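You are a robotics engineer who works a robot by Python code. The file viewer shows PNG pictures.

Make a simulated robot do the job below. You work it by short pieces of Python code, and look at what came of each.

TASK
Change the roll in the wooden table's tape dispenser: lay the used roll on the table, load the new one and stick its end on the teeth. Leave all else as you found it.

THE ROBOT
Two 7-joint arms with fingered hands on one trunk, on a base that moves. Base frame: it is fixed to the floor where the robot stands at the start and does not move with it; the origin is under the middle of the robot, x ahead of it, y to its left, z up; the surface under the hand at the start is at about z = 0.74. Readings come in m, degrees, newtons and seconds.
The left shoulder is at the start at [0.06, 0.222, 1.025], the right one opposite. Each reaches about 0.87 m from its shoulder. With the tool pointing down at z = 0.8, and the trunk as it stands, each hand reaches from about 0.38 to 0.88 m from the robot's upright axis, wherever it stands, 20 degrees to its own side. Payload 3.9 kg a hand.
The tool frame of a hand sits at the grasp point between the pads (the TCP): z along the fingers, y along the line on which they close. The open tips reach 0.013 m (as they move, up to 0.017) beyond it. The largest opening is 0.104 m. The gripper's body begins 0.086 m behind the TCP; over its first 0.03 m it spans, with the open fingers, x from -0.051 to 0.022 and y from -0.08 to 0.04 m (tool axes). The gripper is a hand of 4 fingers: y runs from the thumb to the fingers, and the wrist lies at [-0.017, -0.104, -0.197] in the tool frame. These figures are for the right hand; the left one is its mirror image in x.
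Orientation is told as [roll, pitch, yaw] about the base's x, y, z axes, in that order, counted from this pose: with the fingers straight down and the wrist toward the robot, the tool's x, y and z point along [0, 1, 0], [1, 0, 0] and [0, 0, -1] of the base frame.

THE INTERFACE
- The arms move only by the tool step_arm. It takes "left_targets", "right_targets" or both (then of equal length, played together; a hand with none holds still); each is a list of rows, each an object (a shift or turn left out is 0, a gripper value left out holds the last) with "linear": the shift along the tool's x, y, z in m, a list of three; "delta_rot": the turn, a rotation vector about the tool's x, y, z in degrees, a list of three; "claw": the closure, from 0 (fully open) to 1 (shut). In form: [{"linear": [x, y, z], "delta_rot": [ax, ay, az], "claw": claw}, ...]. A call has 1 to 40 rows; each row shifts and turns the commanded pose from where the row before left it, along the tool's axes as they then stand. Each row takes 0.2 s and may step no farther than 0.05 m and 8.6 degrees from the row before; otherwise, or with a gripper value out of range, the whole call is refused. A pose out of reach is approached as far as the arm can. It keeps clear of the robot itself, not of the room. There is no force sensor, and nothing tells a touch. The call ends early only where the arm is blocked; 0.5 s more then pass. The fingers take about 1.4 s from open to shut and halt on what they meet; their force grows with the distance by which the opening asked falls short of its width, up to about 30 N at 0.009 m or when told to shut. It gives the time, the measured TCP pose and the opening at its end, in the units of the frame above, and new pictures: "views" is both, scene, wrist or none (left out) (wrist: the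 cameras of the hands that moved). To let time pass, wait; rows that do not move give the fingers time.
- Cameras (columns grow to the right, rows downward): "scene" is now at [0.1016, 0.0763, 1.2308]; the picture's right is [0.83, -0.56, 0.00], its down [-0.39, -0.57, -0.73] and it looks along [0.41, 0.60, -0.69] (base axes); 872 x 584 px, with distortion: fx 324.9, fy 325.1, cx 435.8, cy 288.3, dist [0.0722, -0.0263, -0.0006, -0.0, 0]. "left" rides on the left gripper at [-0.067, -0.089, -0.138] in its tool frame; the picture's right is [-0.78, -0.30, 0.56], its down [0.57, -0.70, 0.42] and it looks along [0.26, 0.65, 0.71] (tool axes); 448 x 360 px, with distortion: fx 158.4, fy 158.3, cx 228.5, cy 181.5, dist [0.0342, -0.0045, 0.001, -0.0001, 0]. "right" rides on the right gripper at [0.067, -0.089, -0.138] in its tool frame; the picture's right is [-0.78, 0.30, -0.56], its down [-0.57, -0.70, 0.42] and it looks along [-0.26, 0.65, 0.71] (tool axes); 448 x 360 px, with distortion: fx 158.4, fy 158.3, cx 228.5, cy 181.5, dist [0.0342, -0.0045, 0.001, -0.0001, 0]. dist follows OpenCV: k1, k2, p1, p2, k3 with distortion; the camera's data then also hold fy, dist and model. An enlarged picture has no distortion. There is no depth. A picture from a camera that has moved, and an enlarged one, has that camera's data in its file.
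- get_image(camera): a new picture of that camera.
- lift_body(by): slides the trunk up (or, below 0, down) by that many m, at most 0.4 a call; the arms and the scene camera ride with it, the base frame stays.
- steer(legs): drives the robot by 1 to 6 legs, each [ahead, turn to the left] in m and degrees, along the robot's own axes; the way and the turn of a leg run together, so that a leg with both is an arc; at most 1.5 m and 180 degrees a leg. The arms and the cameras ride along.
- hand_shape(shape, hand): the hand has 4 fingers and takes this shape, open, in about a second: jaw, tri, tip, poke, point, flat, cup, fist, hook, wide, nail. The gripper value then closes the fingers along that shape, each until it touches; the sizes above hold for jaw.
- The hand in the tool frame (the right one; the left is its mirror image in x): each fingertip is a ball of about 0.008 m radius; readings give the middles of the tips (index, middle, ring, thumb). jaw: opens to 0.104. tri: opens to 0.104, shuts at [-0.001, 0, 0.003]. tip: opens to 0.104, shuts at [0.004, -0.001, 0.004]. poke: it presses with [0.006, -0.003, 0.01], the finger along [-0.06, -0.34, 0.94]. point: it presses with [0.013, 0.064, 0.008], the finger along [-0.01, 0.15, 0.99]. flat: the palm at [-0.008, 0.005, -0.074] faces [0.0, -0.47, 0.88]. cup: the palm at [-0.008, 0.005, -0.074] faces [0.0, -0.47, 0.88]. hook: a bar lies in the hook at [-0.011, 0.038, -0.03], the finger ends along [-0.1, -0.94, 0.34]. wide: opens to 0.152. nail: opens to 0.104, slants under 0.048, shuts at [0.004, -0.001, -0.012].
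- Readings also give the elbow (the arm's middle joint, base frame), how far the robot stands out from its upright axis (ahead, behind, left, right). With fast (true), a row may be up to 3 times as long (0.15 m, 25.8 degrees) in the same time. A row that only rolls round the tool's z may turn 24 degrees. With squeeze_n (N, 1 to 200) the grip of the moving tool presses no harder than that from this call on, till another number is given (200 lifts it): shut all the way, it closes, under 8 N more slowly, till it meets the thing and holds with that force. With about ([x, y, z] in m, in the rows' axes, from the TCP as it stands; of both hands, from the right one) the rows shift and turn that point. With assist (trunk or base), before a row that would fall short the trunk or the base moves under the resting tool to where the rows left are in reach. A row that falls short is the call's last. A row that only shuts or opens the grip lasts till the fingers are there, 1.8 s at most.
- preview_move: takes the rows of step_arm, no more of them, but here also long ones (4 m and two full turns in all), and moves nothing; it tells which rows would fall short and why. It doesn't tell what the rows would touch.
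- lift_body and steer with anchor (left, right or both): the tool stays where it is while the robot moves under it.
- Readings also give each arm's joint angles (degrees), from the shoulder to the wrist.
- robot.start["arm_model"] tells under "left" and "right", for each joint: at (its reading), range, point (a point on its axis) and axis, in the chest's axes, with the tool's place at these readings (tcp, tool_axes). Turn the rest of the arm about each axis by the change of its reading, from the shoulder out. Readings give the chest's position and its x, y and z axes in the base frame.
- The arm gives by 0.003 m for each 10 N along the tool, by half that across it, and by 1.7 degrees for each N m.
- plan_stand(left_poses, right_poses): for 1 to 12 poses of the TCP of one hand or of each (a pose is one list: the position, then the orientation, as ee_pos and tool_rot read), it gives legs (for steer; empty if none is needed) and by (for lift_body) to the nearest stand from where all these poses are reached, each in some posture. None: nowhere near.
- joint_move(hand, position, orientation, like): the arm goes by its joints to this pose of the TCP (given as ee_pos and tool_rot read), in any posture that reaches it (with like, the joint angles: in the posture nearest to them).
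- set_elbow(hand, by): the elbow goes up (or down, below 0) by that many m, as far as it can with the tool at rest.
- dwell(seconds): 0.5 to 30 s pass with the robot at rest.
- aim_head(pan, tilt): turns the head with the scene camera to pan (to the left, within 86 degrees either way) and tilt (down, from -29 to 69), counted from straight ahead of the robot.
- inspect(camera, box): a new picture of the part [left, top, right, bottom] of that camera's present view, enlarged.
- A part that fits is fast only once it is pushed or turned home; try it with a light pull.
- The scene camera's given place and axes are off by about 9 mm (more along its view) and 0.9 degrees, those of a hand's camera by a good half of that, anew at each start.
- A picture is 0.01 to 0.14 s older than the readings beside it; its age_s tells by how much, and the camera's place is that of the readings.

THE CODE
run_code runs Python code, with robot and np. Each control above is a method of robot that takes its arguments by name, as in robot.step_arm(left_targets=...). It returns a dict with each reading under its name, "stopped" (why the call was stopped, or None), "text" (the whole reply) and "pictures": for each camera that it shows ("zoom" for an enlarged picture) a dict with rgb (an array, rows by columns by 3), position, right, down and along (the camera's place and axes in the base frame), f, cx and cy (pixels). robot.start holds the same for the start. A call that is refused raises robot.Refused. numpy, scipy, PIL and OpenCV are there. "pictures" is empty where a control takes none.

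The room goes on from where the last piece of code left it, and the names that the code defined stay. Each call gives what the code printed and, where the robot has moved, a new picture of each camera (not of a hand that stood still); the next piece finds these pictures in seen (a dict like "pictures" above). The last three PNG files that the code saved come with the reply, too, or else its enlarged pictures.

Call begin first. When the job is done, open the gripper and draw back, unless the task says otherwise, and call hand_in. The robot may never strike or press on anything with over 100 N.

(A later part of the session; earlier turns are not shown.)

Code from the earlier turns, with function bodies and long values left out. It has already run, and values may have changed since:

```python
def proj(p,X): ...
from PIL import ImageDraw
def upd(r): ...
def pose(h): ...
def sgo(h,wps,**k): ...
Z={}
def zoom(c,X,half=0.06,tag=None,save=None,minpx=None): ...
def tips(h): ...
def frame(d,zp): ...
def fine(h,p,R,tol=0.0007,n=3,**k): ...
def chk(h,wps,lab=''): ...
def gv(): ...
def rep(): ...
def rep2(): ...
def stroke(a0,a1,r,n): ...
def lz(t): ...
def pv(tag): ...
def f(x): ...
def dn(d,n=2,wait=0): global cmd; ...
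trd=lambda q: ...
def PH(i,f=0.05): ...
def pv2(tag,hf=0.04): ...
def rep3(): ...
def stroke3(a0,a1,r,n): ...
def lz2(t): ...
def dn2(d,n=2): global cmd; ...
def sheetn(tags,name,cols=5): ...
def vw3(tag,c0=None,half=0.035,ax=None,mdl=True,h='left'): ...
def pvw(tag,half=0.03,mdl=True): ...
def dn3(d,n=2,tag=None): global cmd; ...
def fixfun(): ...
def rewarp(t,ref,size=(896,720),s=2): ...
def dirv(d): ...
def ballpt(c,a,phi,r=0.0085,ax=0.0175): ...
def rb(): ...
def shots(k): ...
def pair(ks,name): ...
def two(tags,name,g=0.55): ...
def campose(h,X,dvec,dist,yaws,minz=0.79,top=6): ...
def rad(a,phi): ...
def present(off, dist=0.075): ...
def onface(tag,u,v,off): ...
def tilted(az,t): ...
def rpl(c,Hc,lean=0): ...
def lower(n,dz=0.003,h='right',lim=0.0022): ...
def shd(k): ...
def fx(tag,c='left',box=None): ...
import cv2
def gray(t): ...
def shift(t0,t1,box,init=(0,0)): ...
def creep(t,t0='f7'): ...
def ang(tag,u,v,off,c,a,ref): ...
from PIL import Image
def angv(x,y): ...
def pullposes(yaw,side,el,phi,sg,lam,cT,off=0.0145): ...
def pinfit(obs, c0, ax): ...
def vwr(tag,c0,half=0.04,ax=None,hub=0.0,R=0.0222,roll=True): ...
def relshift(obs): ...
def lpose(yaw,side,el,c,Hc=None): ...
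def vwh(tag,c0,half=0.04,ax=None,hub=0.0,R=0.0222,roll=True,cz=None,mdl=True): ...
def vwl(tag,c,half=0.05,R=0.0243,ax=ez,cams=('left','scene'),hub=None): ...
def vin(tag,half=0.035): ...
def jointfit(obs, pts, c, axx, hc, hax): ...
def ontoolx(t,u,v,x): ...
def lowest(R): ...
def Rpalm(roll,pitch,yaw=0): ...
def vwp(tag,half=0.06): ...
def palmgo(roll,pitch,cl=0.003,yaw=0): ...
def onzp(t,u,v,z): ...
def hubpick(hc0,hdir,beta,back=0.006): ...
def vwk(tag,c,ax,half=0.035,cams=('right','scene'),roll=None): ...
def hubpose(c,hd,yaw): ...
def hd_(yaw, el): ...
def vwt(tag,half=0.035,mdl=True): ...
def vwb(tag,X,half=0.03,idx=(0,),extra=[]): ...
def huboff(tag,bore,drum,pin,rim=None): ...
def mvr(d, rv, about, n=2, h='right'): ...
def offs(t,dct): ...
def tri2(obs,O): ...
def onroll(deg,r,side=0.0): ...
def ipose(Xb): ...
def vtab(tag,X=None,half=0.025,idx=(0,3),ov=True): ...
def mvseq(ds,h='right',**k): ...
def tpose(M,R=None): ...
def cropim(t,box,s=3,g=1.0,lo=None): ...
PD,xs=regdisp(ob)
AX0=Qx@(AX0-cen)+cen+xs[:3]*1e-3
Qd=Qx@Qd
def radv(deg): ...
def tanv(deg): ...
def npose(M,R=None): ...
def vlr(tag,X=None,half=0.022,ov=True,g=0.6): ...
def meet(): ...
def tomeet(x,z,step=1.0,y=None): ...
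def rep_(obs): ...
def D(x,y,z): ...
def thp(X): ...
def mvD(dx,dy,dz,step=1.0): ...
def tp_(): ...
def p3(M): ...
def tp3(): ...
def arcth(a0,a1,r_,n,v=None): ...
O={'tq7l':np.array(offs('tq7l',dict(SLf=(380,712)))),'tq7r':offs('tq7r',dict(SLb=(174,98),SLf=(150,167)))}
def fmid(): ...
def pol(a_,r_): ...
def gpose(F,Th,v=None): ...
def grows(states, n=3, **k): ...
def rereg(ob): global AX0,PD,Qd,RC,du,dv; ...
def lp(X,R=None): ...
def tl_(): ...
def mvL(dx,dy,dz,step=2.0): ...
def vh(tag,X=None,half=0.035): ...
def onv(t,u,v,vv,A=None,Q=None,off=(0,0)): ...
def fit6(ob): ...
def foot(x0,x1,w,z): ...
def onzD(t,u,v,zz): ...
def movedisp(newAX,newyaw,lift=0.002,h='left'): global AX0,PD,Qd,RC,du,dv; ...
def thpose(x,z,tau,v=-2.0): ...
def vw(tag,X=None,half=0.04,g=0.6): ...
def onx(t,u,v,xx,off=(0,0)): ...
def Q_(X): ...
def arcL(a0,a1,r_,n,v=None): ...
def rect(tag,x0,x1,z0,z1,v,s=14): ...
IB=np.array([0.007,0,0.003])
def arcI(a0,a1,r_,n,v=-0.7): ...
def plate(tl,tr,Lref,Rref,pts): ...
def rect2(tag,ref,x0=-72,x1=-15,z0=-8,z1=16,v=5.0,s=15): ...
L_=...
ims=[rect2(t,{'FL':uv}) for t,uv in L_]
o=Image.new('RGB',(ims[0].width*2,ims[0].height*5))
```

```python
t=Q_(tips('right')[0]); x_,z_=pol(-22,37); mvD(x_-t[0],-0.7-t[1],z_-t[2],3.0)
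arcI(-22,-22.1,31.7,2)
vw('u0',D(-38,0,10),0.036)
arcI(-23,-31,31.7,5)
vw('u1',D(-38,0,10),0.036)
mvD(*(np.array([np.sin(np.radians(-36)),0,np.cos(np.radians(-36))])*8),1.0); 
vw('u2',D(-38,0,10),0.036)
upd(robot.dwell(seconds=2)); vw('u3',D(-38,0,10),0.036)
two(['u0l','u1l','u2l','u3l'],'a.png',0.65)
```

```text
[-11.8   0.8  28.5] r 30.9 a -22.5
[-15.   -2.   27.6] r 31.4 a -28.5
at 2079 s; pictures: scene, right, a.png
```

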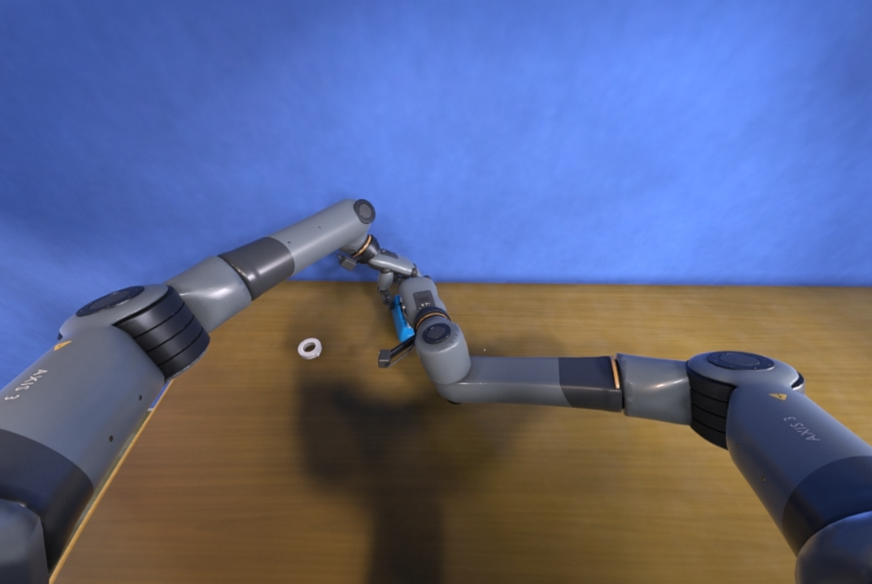

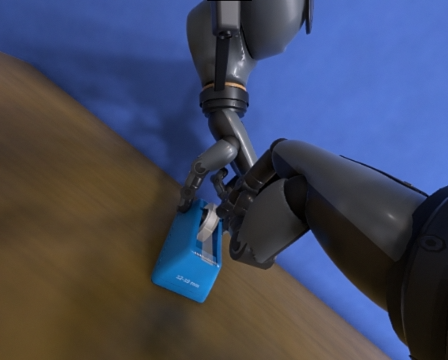

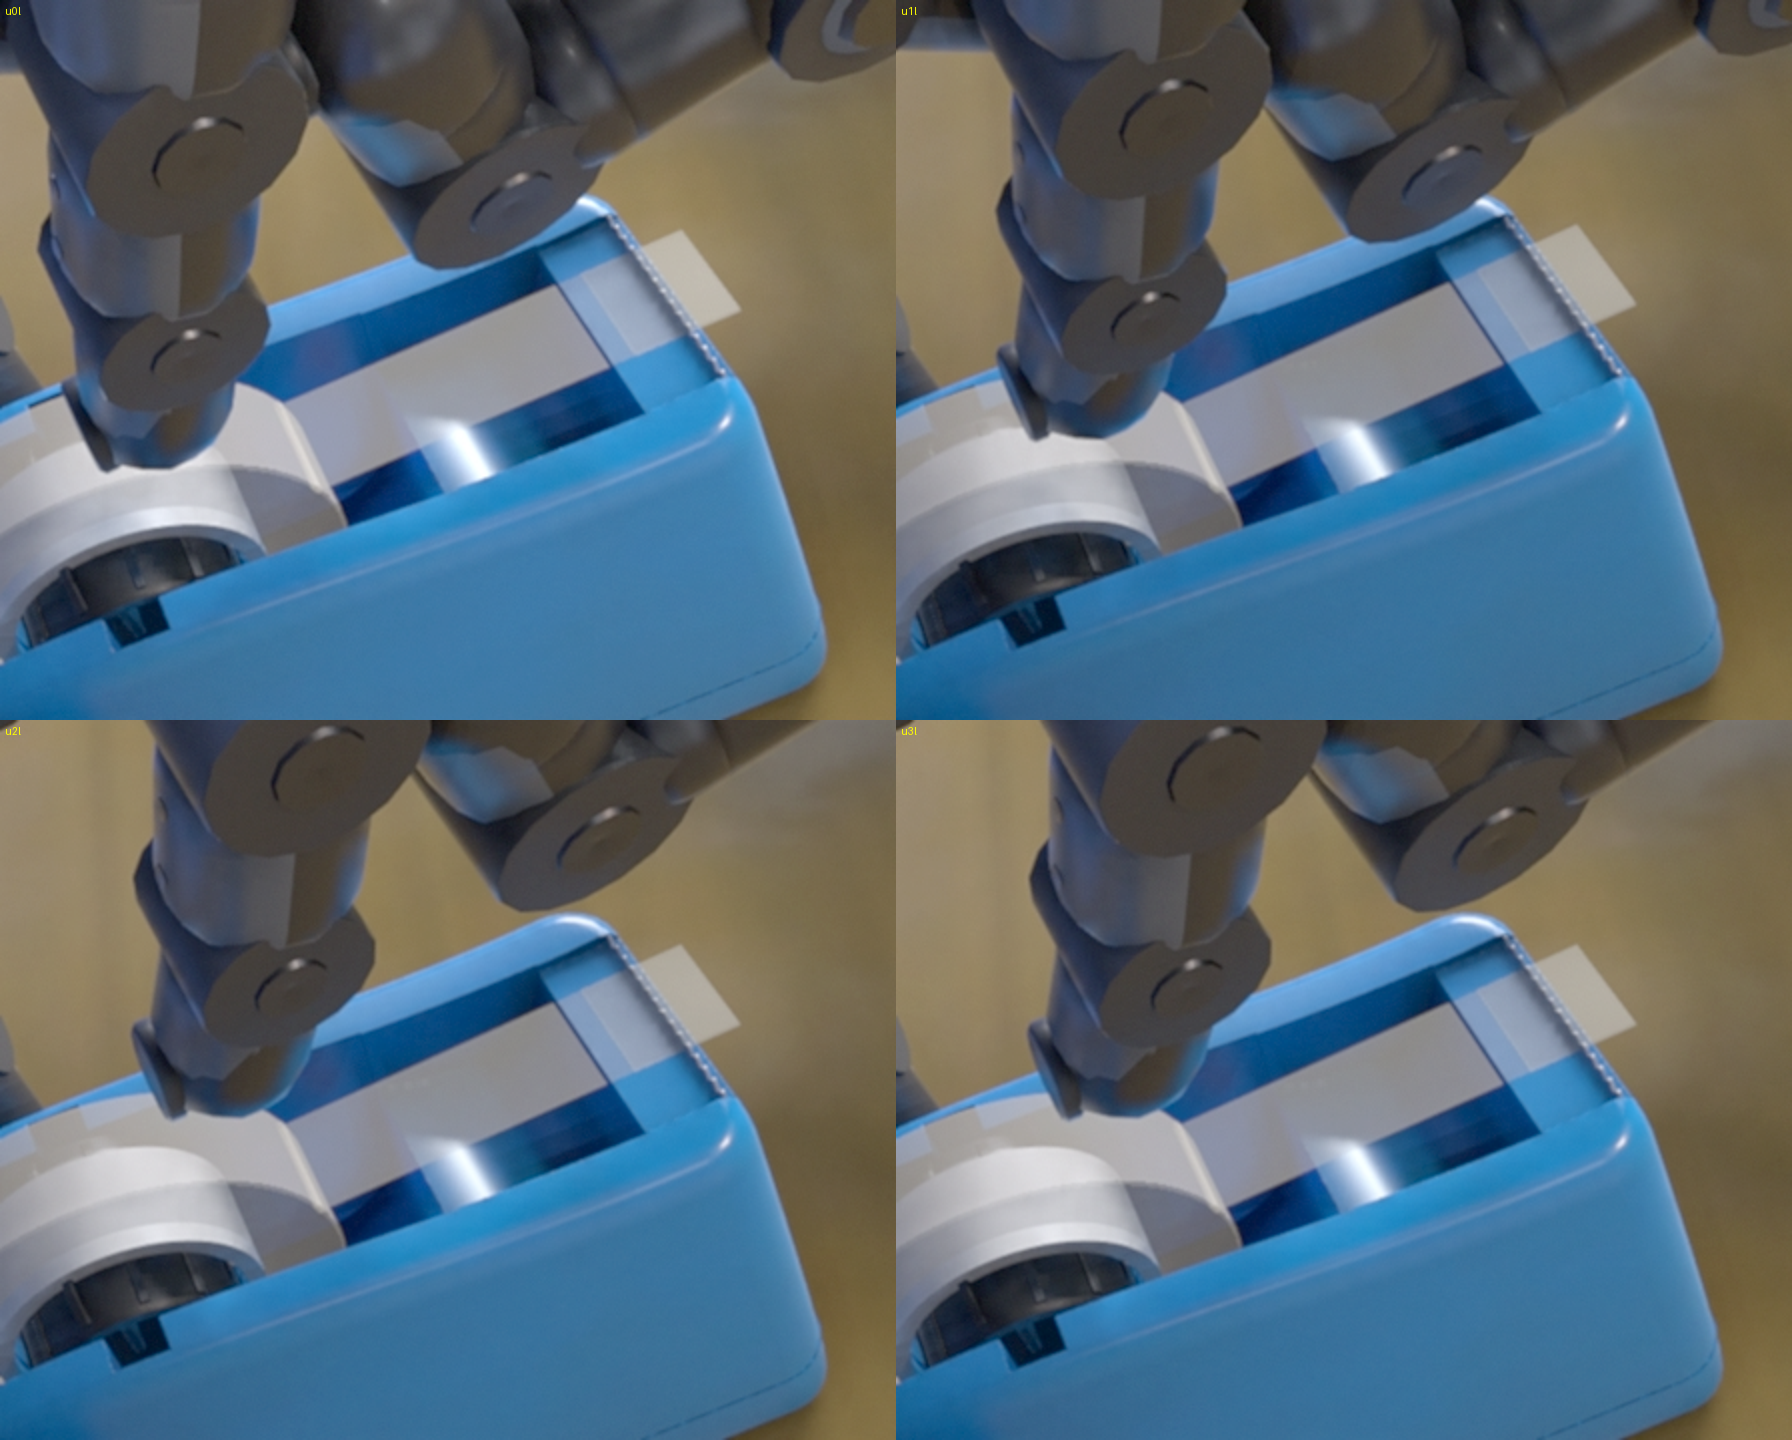

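```python
t=Q_(tips('right')[0]); x_,z_=pol(-22,36); mvD(x_-t[0],-0.7-t[1],z_-t[2],2.0)
arcI(-22,-22.1,30.6,2)
vw('u4',D(-38,0,10),0.036)
# pure increments: along the tangent, a little inward
for a_ in (-23,-25,-27,-29):
    tg=np.array([-np.cos(np.radians(a_)),0,np.sin(np.radians(a_))]); rd=np.array([np.sin(np.radians(a_)),0,np.cos(np.radians(a_))])
    mvD(*(tg*1.15-rd*0.15),0.6)
t=Q_(tips('right')[0]); print(t.round(1),np.hypot(t[0],t[2]))
vw('u5',D(-38,0,10),0.036)
mvD(*(np.array([np.sin(np.radians(-34)),0,np.cos(np.radians(-34))])*8),1.0); 
vw('u6',D(-38,0,10),0.036)
upd(robot.dwell(seconds=2)); vw('u7',D(-38,0,10),0.036)
two(['u4l','u5l','u6l','u7l'],'a.png',0.65)
```

```text
[-9.8 -1.4 28.4] r 30.0 a -19.1
[-15.2   0.8  24.9] 29.23467837395819
at 2090 s; pictures: scene, a.png
```

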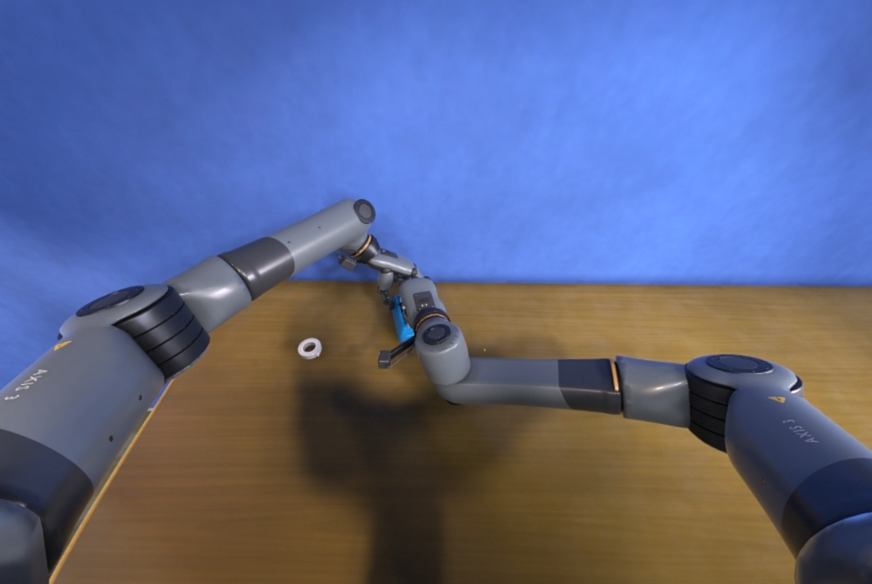

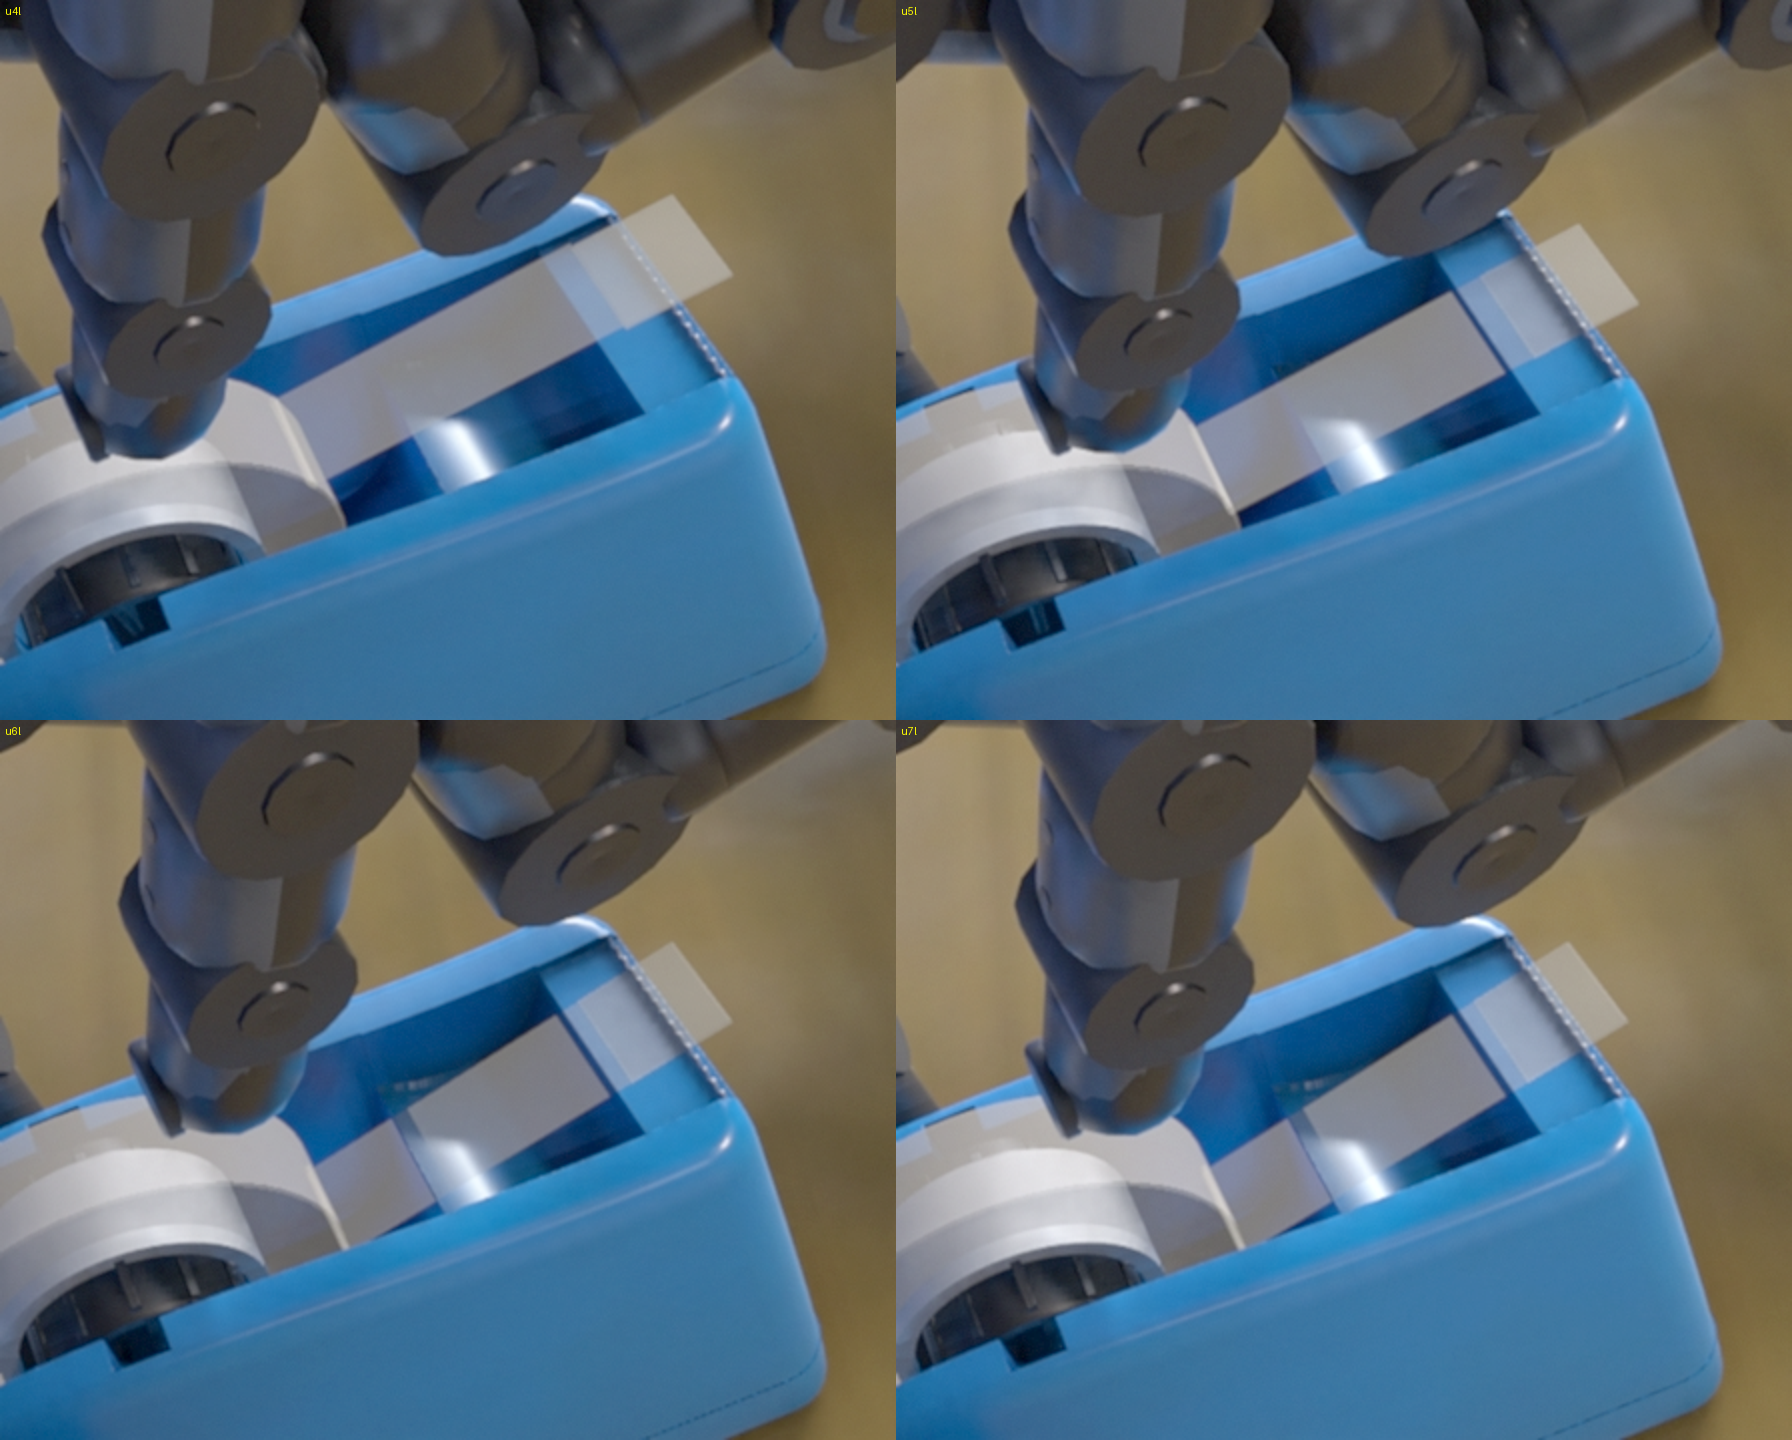

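```python
mvD(-10,0,8,2.0)
Rk=frame(tanv(-50),-radv(-50))
w0=(D(-50,-0.7,42)-Rk@IB,Rk); w1=(D(-60,-0.5,24)-Rk@IB,Rk)
sgo('right',[w0,w1],step=0.005,rstep=3); fine('right',*w1)
print(Q_(tips('right')[0]).round(1))
vw('v0',D(-48,0,8),0.03)
mvD(0,0,-6,1.0); upd(robot.dwell(seconds=0.5)); print(Q_(tips('right')[0]).round(1))
vw('v1',D(-48,0,8),0.03)
two(['v0l','v0r','v1l','v1r'],'a.png',0.65)
```

```text
right pos [0.7024 0.1248 0.8009] rpy [ -0.3 -50.   15. ] gap 0.0 q [44.8, 36.7, -89.2, 96.4, -49.7, -66.0, 116.5] elbow [ 0.424  -0.2639  0.9558] t 2095.0
right pos [0.7052 0.1265 0.8019] rpy [ -0.3 -50.1  14.9] gap 0.0 q [44.8, 36.5, -88.9, 96.1, -49.5, -65.7, 116.4] elbow [ 0.4269 -0.2635  0.957 ] t 2097.1
[-58.6   0.1  24.9]
[-57.6  -0.6  18.9]
at 2099 s; pictures: scene, right, a.png
```

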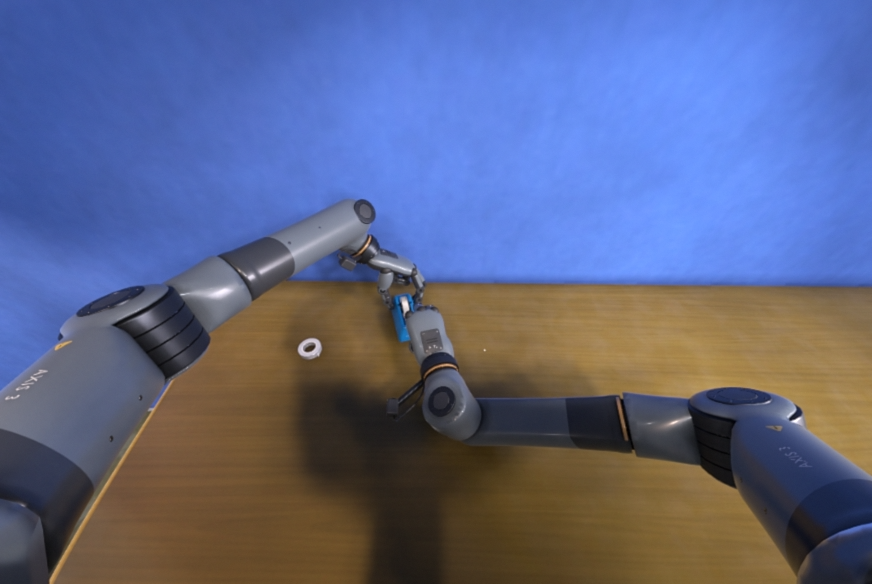

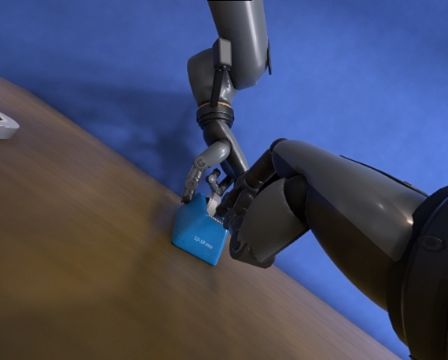

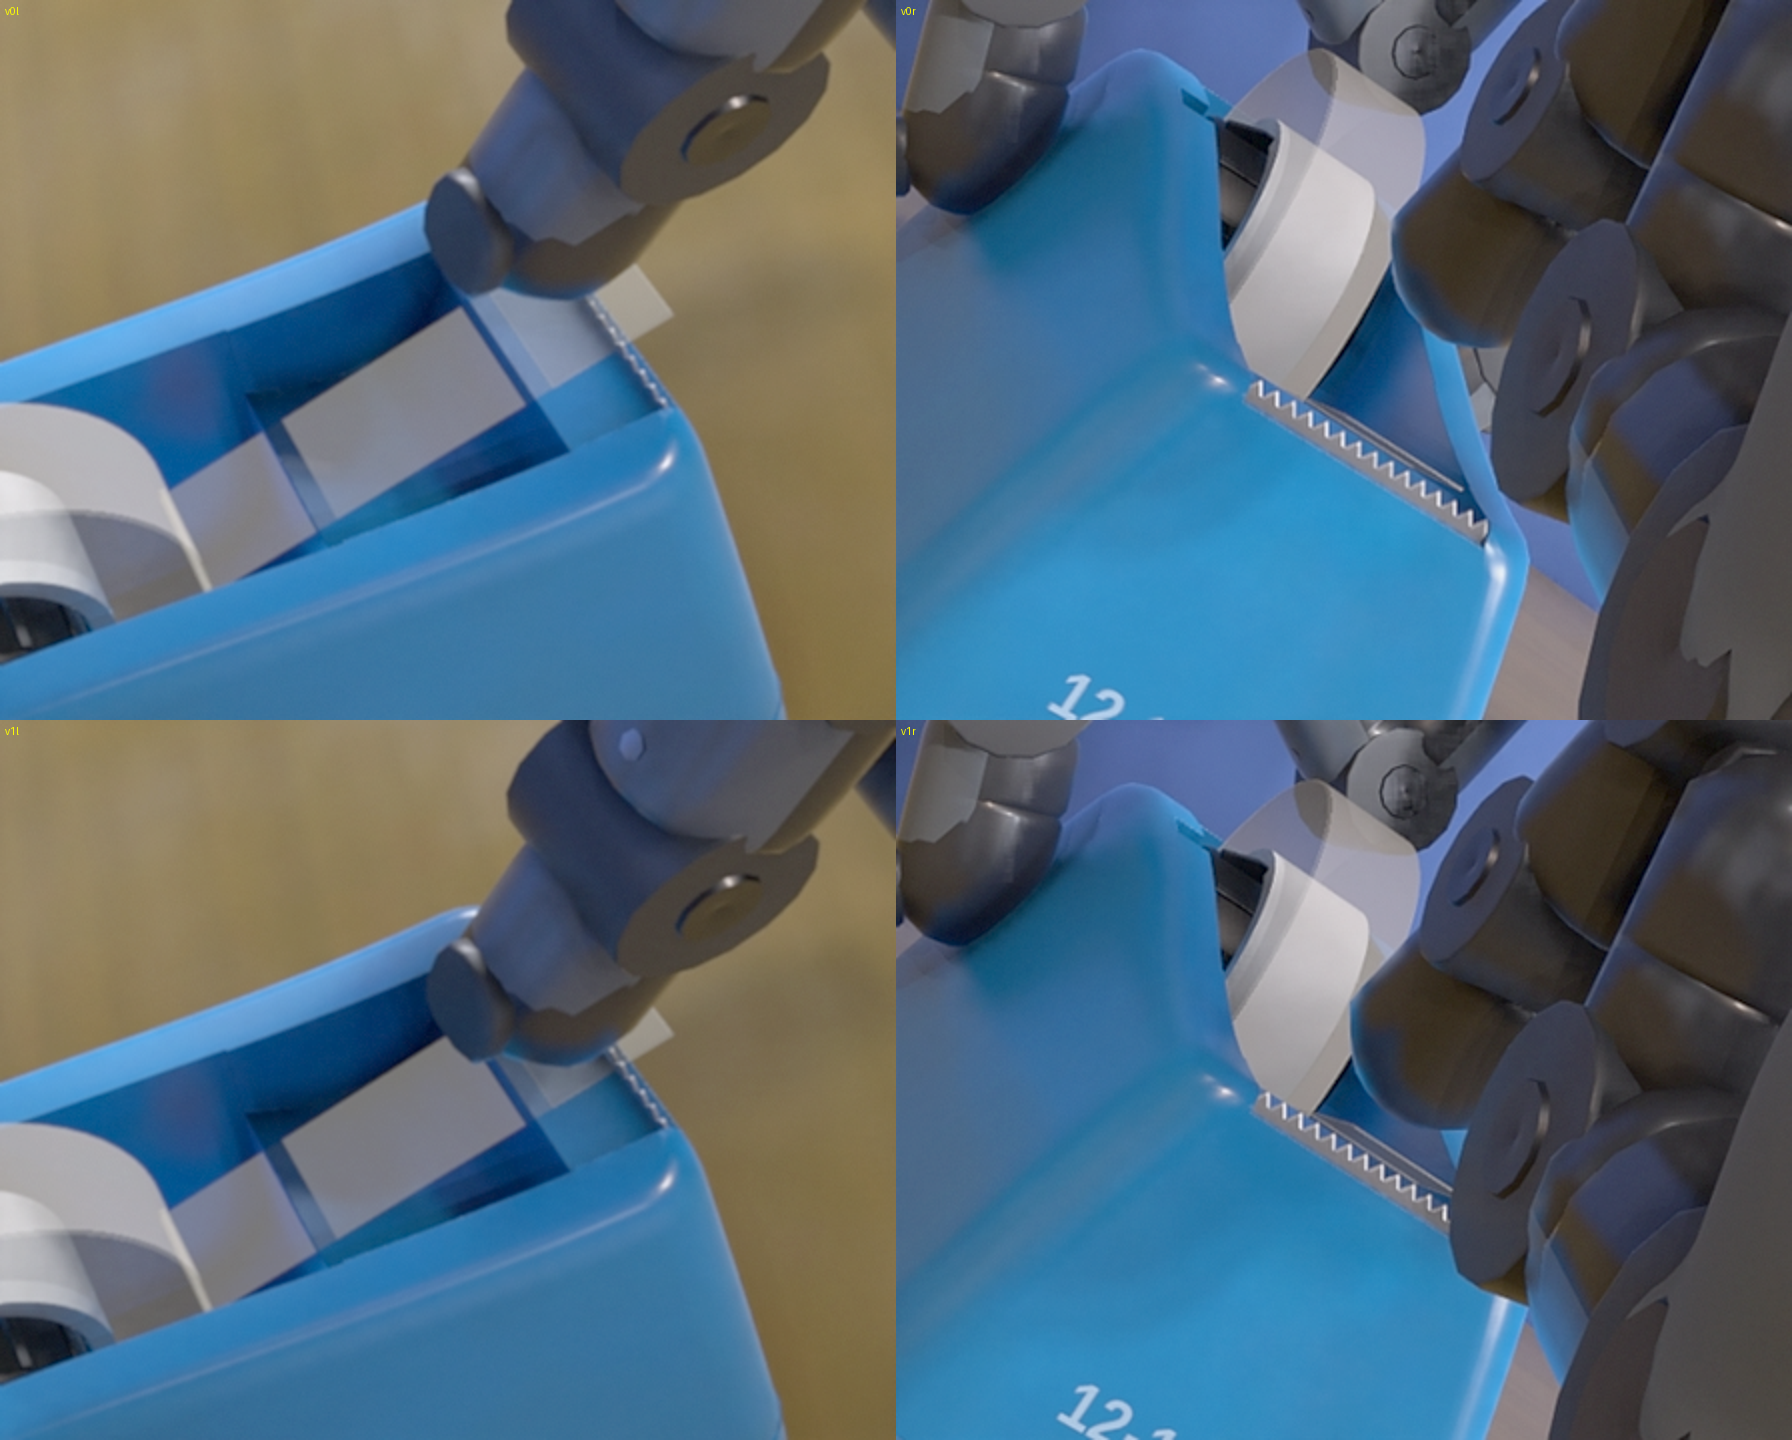

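```python
mvD(-2,0,0,1.0)
tags=[]
for i in range(6):
    mvD(0,0,-1.3,0.65); upd(robot.dwell(seconds=0.5)); tg='w%dl'%i; zoom('left',D(-46,0,8),0.028,tg,minpx=11); tags.append(tg)
    print(tg,Q_(tips('right')[0]).round(1),round((pose('right')[0][2]-AX0[2])*1e3,1))
def stack(tags,name='a.png'):
    global OFFL
    ims=[]
    for t in tags:
        z=Z[t]; uv=(proj(z,PD['FL'])[0]+0.5)*2-0.5+2*np.array([-5,2.5]); 
        import io,contextlib
        with contextlib.redirect_stdout(io.StringIO()): ims.append(rect2(t,{'FL':tuple(uv)},z0=-8,z1=18))
    n=(len(ims)+1)//2; o=Image.new('RGB',(ims[0].width*2,ims[0].height*n))
    for i,im in enumerate(ims): o.paste(im,(im.width*(i%2),im.height*(i//2)))
    o.save(name)
stack(tags)
```

```text
w0l [-60.4  -0.6  17.1] 18.4
w1l [-59.8  -0.4  16.5] 17.8
w2l [-60.6  -0.3  15.3] 17.4
w3l [-58.5  -0.7  13.2] 14.7
w4l [-59.2  -0.3  14.3] 15.2
w5l [-65.8  -0.9  12.7] 17.3
at 2109 s; pictures: scene, a.png
```

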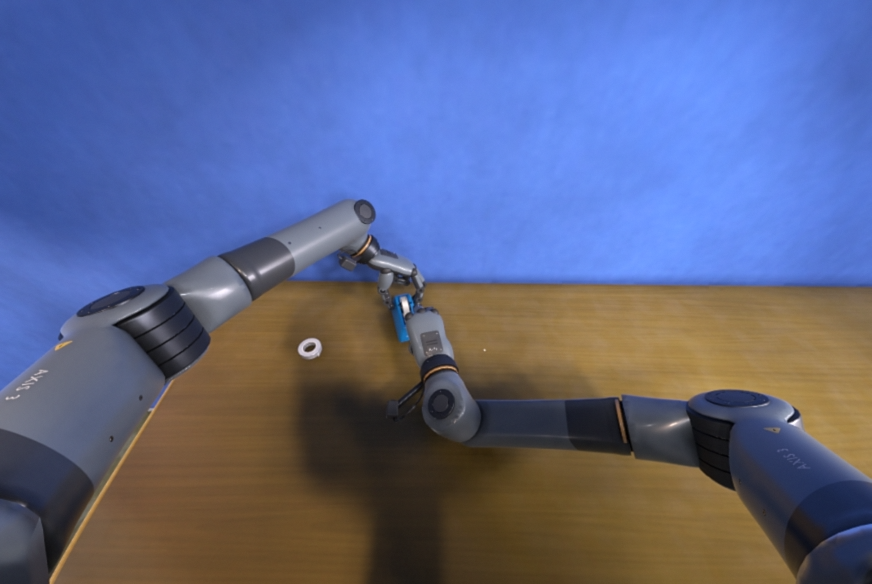

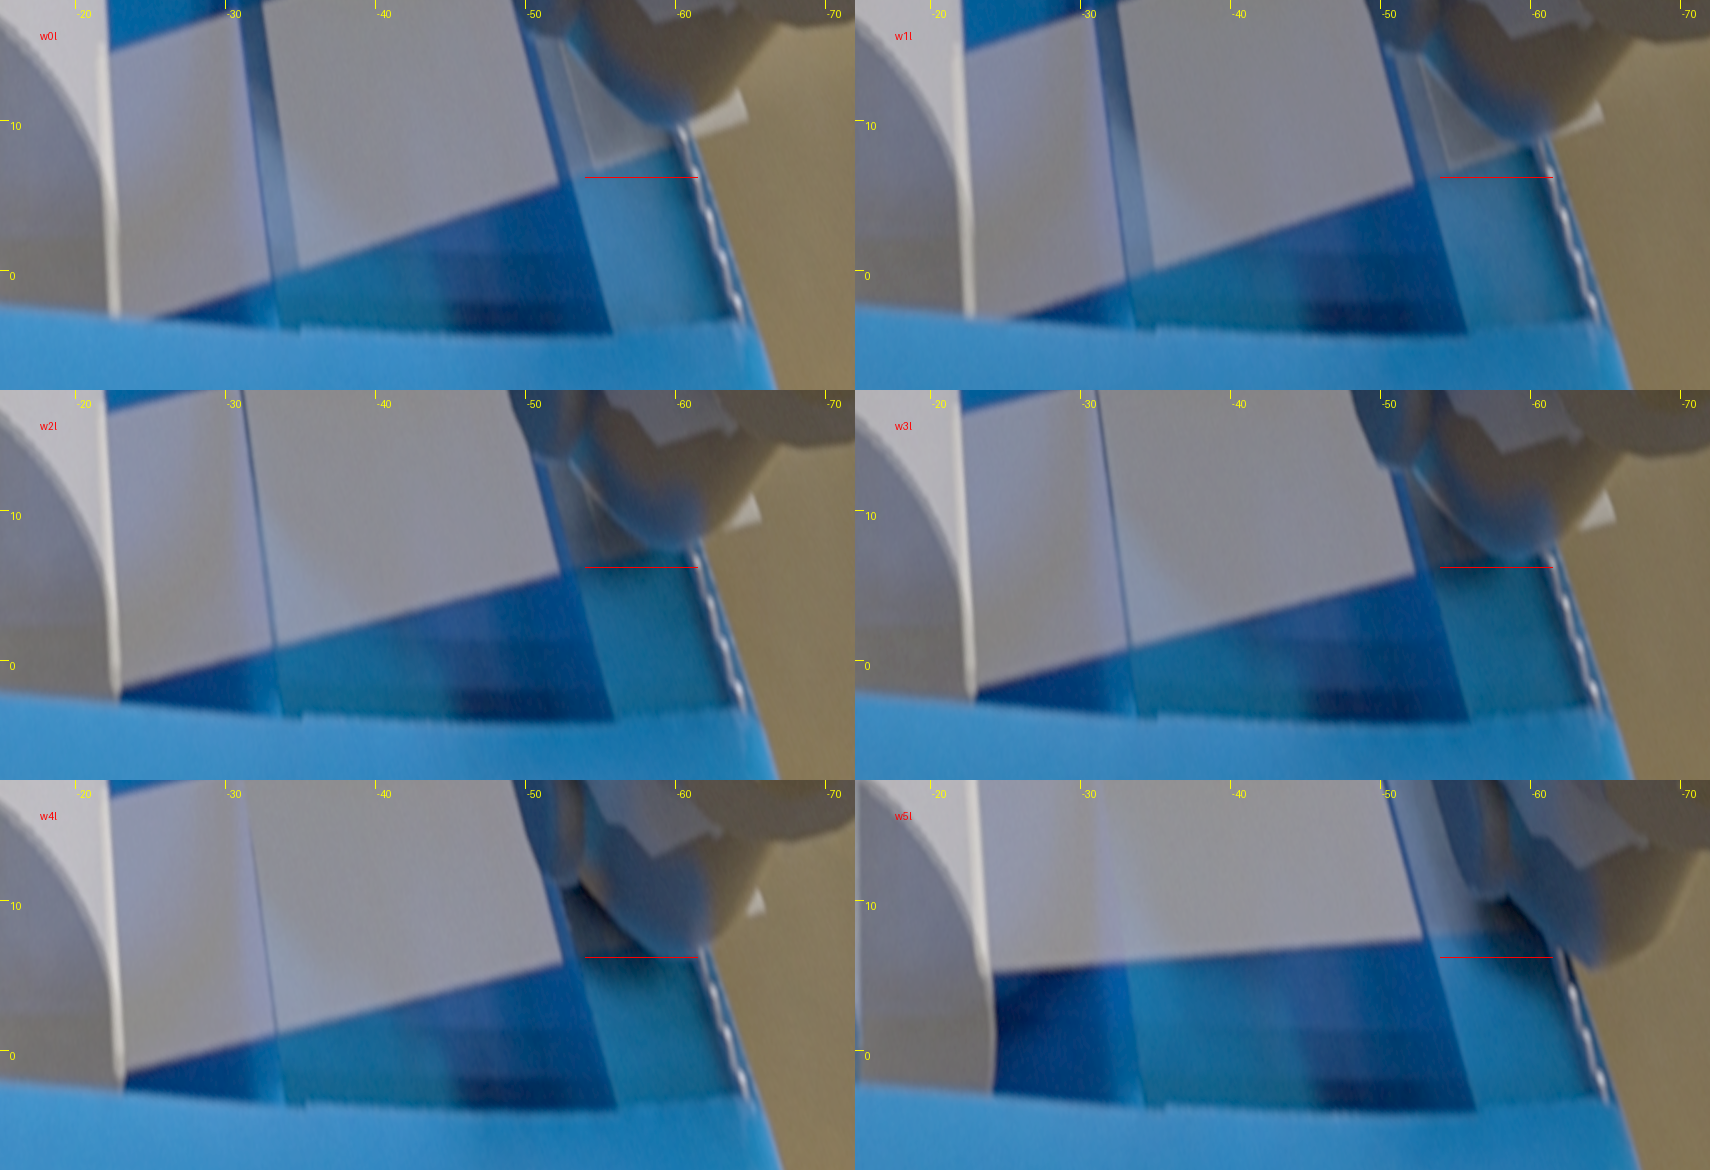

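```python
tags=[]
mvD(0,0,3,0.75); upd(robot.dwell(seconds=0.5)); zoom('left',D(-46,0,8),0.028,'x0l',minpx=11); print(Q_(tips('right')[0]).round(1))
mvD(0,0,3,0.75); upd(robot.dwell(seconds=0.5)); zoom('left',D(-46,0,8),0.028,'x1l',minpx=11); print(Q_(tips('right')[0]).round(1))
mvD(0,0,8,1.5); upd(robot.dwell(seconds=0.5)); zoom('left',D(-46,0,8),0.028,'x2l',minpx=11); print(Q_(tips('right')[0]).round(1))
upd(robot.dwell(seconds=4)); zoom('left',D(-46,0,8),0.028,'x3l',minpx=11)
stack(['x0l','x1l','x2l','x3l'])
```

```text
[-67.2   0.5  13.3]
[-69.   -1.5  14.7]
[-61.1  -0.2  24.7]
at 2119 s; pictures: scene, right, a.png
```

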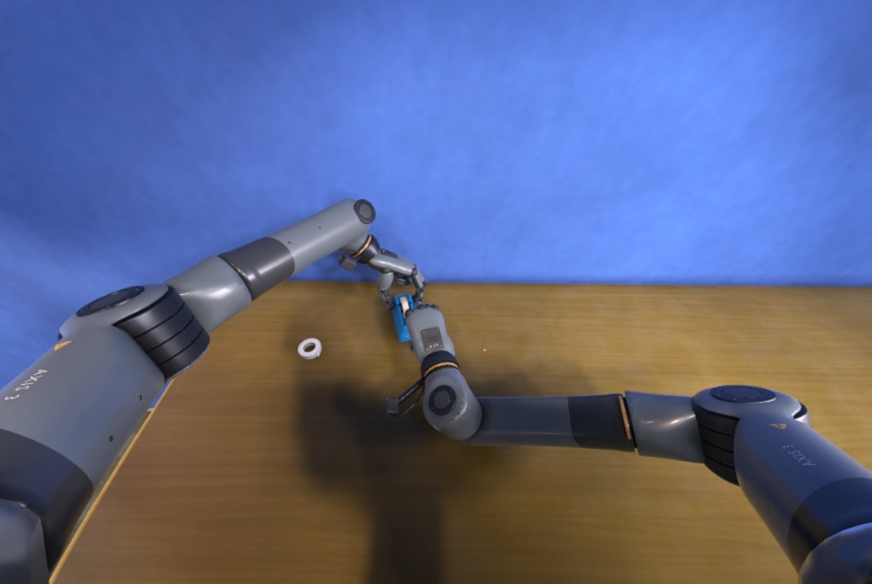

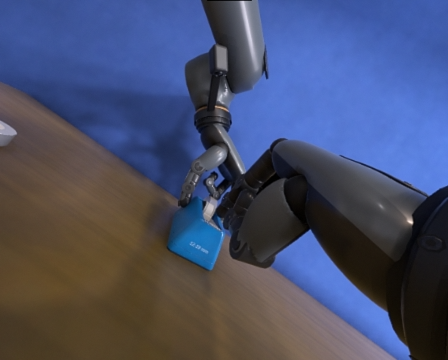

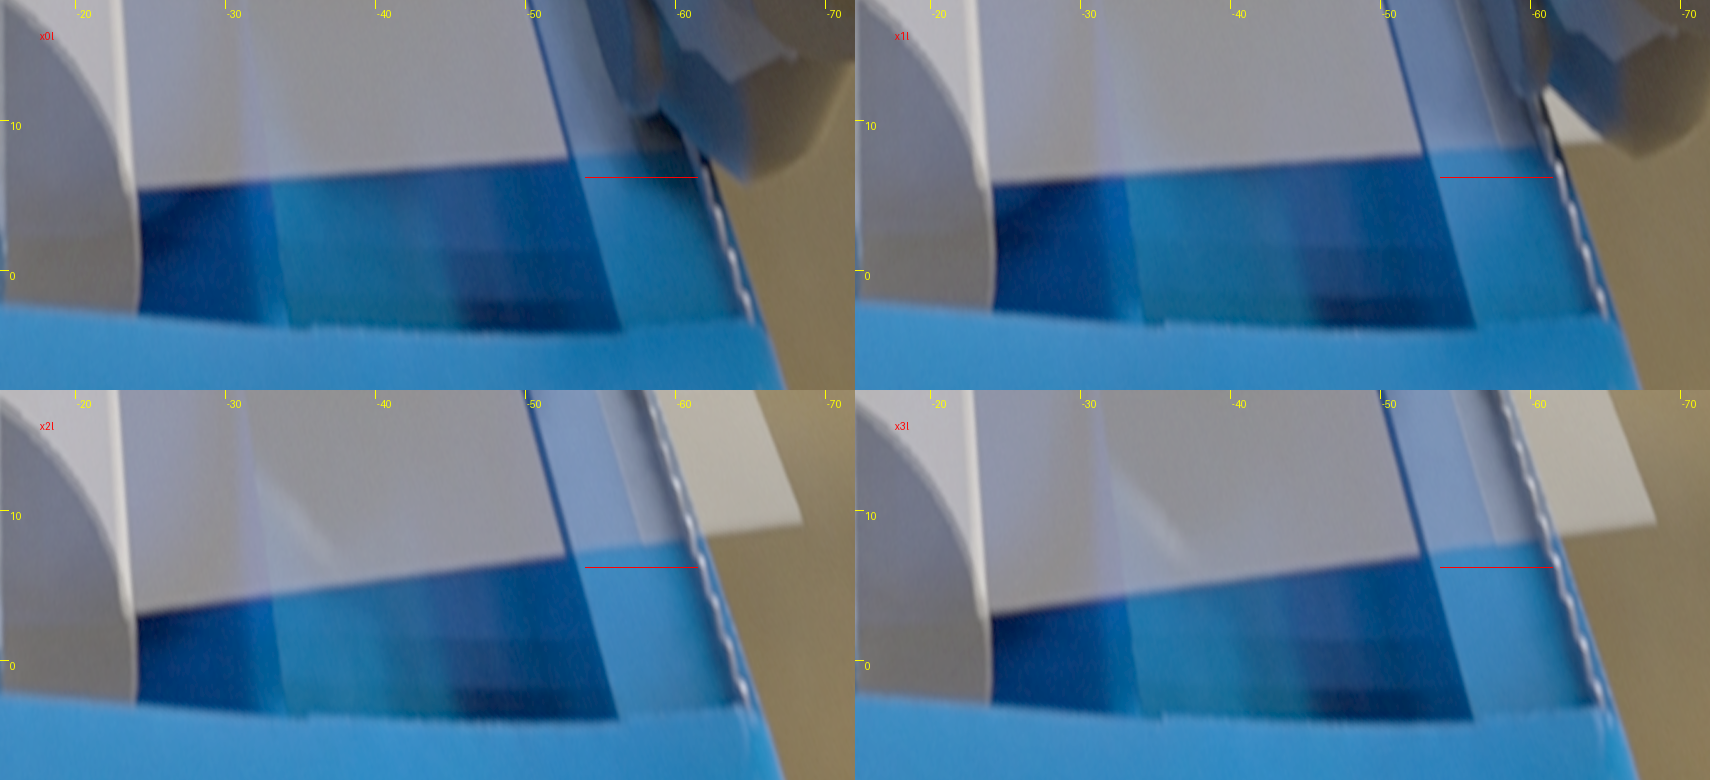

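```python
import io,contextlib
def rect3(t,FL,**k):
    with contextlib.redirect_stdout(io.StringIO()): return rect2(t,{'FL':FL},**k)
tags=['t0l','t1l','t2l','u0l','u1l','u2l','u4l','u5l','u6l']
ims=[rect3(t,(645,411),x0=-72,x1=-5,z0=-6,z1=18,s=13) for t in tags]
ims.insert(3,rect3('t3l',(705,352),x0=-72,x1=-5,z0=-6,z1=18,s=13))
o=Image.new('RGB',(ims[0].width*2,ims[0].height*5))
for i,im in enumerate(ims): o.paste(im,(im.width*(i//5),im.height*(i%5)))
o.save('a.png')
```

```text
at 2119 s; pictures: a.png
```

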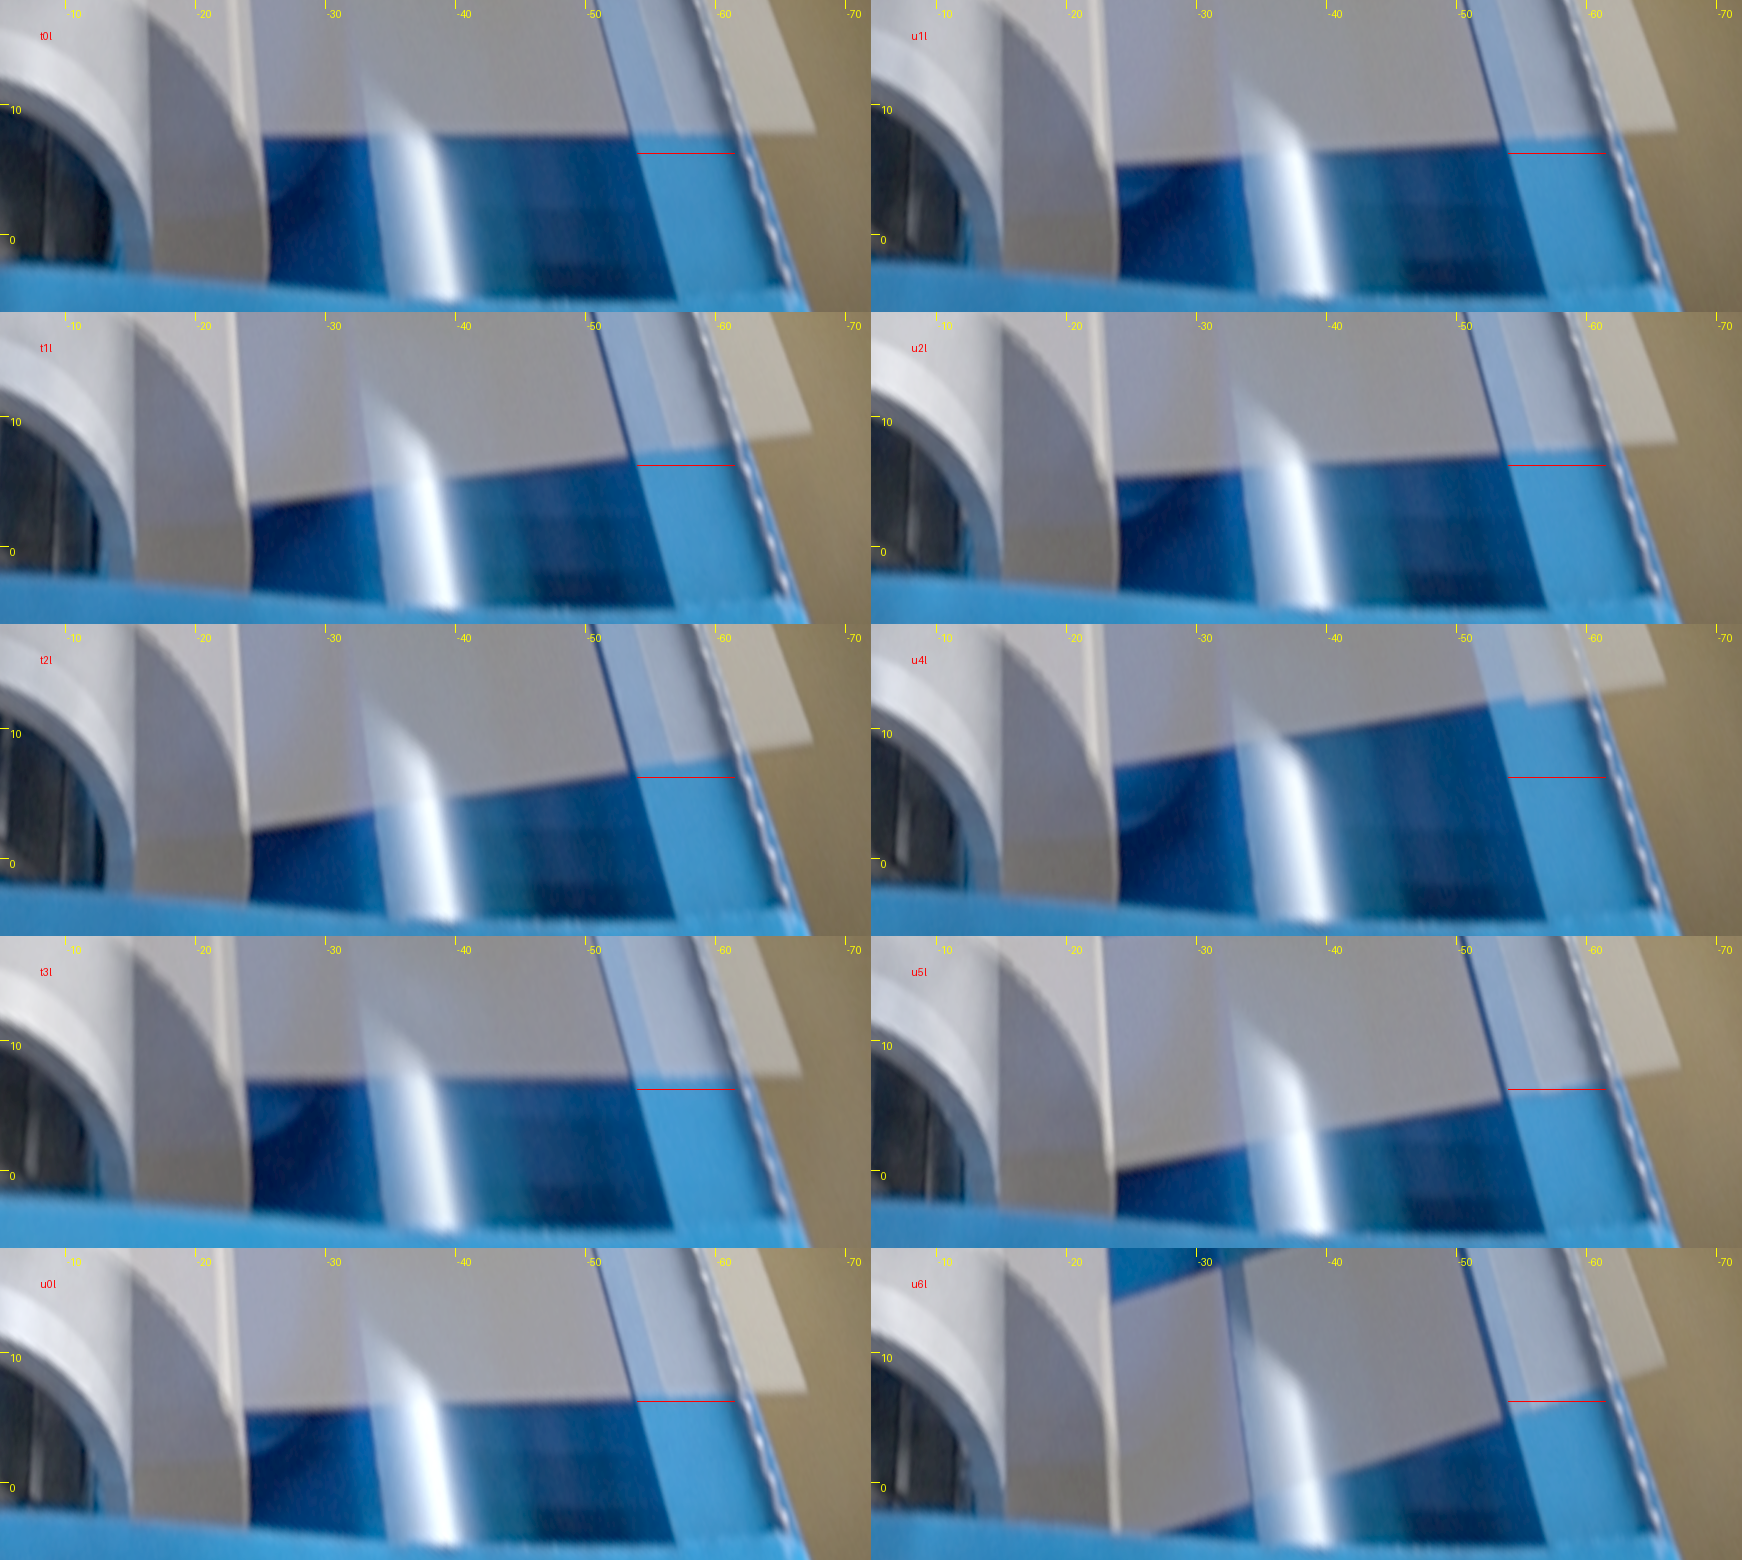

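```python
Rk=frame(tanv(-62),-radv(-62))
w1=(D(-60.5,-0.5,22)-Rk@IB,Rk); chk('right',[w1,(D(-60.5,-0.5,12)-Rk@IB,Rk)])
sgo('right',[w1],step=0.005,rstep=3); fine('right',*w1)
t=Q_(tips('right')); print(t.round(1))
mvD(0,0,-5.5,1.0); upd(robot.dwell(seconds=0.5)); print(Q_(tips('right')[0]).round(1),round((pose('right')[0][2]-AX0[2])*1e3,1))
vw('y0',D(-52,0,8),0.03)
```

```text
right [ 44.  32. -93.  85. -64. -72. 129.] err 0.0 elb [ 0.42 -0.25  0.94] maxflex 92.0 min|q6| 68.0
STOPPED: stopped in row 5 (right hand): the arm was blocked; the commanded pose is now the measured one
right pos [0.7041 0.1272 0.8184] rpy [  0.9 -58.2  14. ] gap 0.0 q [44.1, 35.6, -89.0, 93.5, -58.6, -68.9, 121.7] elbow [ 0.4237 -0.2591  0.9515] t 2121.4
Traceback (most recent call last):
  File "code646", line 4, in <module>
    sgo('right',[w1],step=0.005,rstep=3); fine('right',*w1)
    ~~~^^^^^^^^^^^^^^^^^^^^^^^^^^^^^^^^^
  File "code19", line 13, in sgo
    return go(h,wps,**k)
  File "code18", line 9, in go
    if r.get('stopped'): show(h); raise Halt('stopped')
                                  ^^^^^^^^^^^^^^^^^^^^^
Halt: stopped
at 2121 s; pictures: scene, right
```

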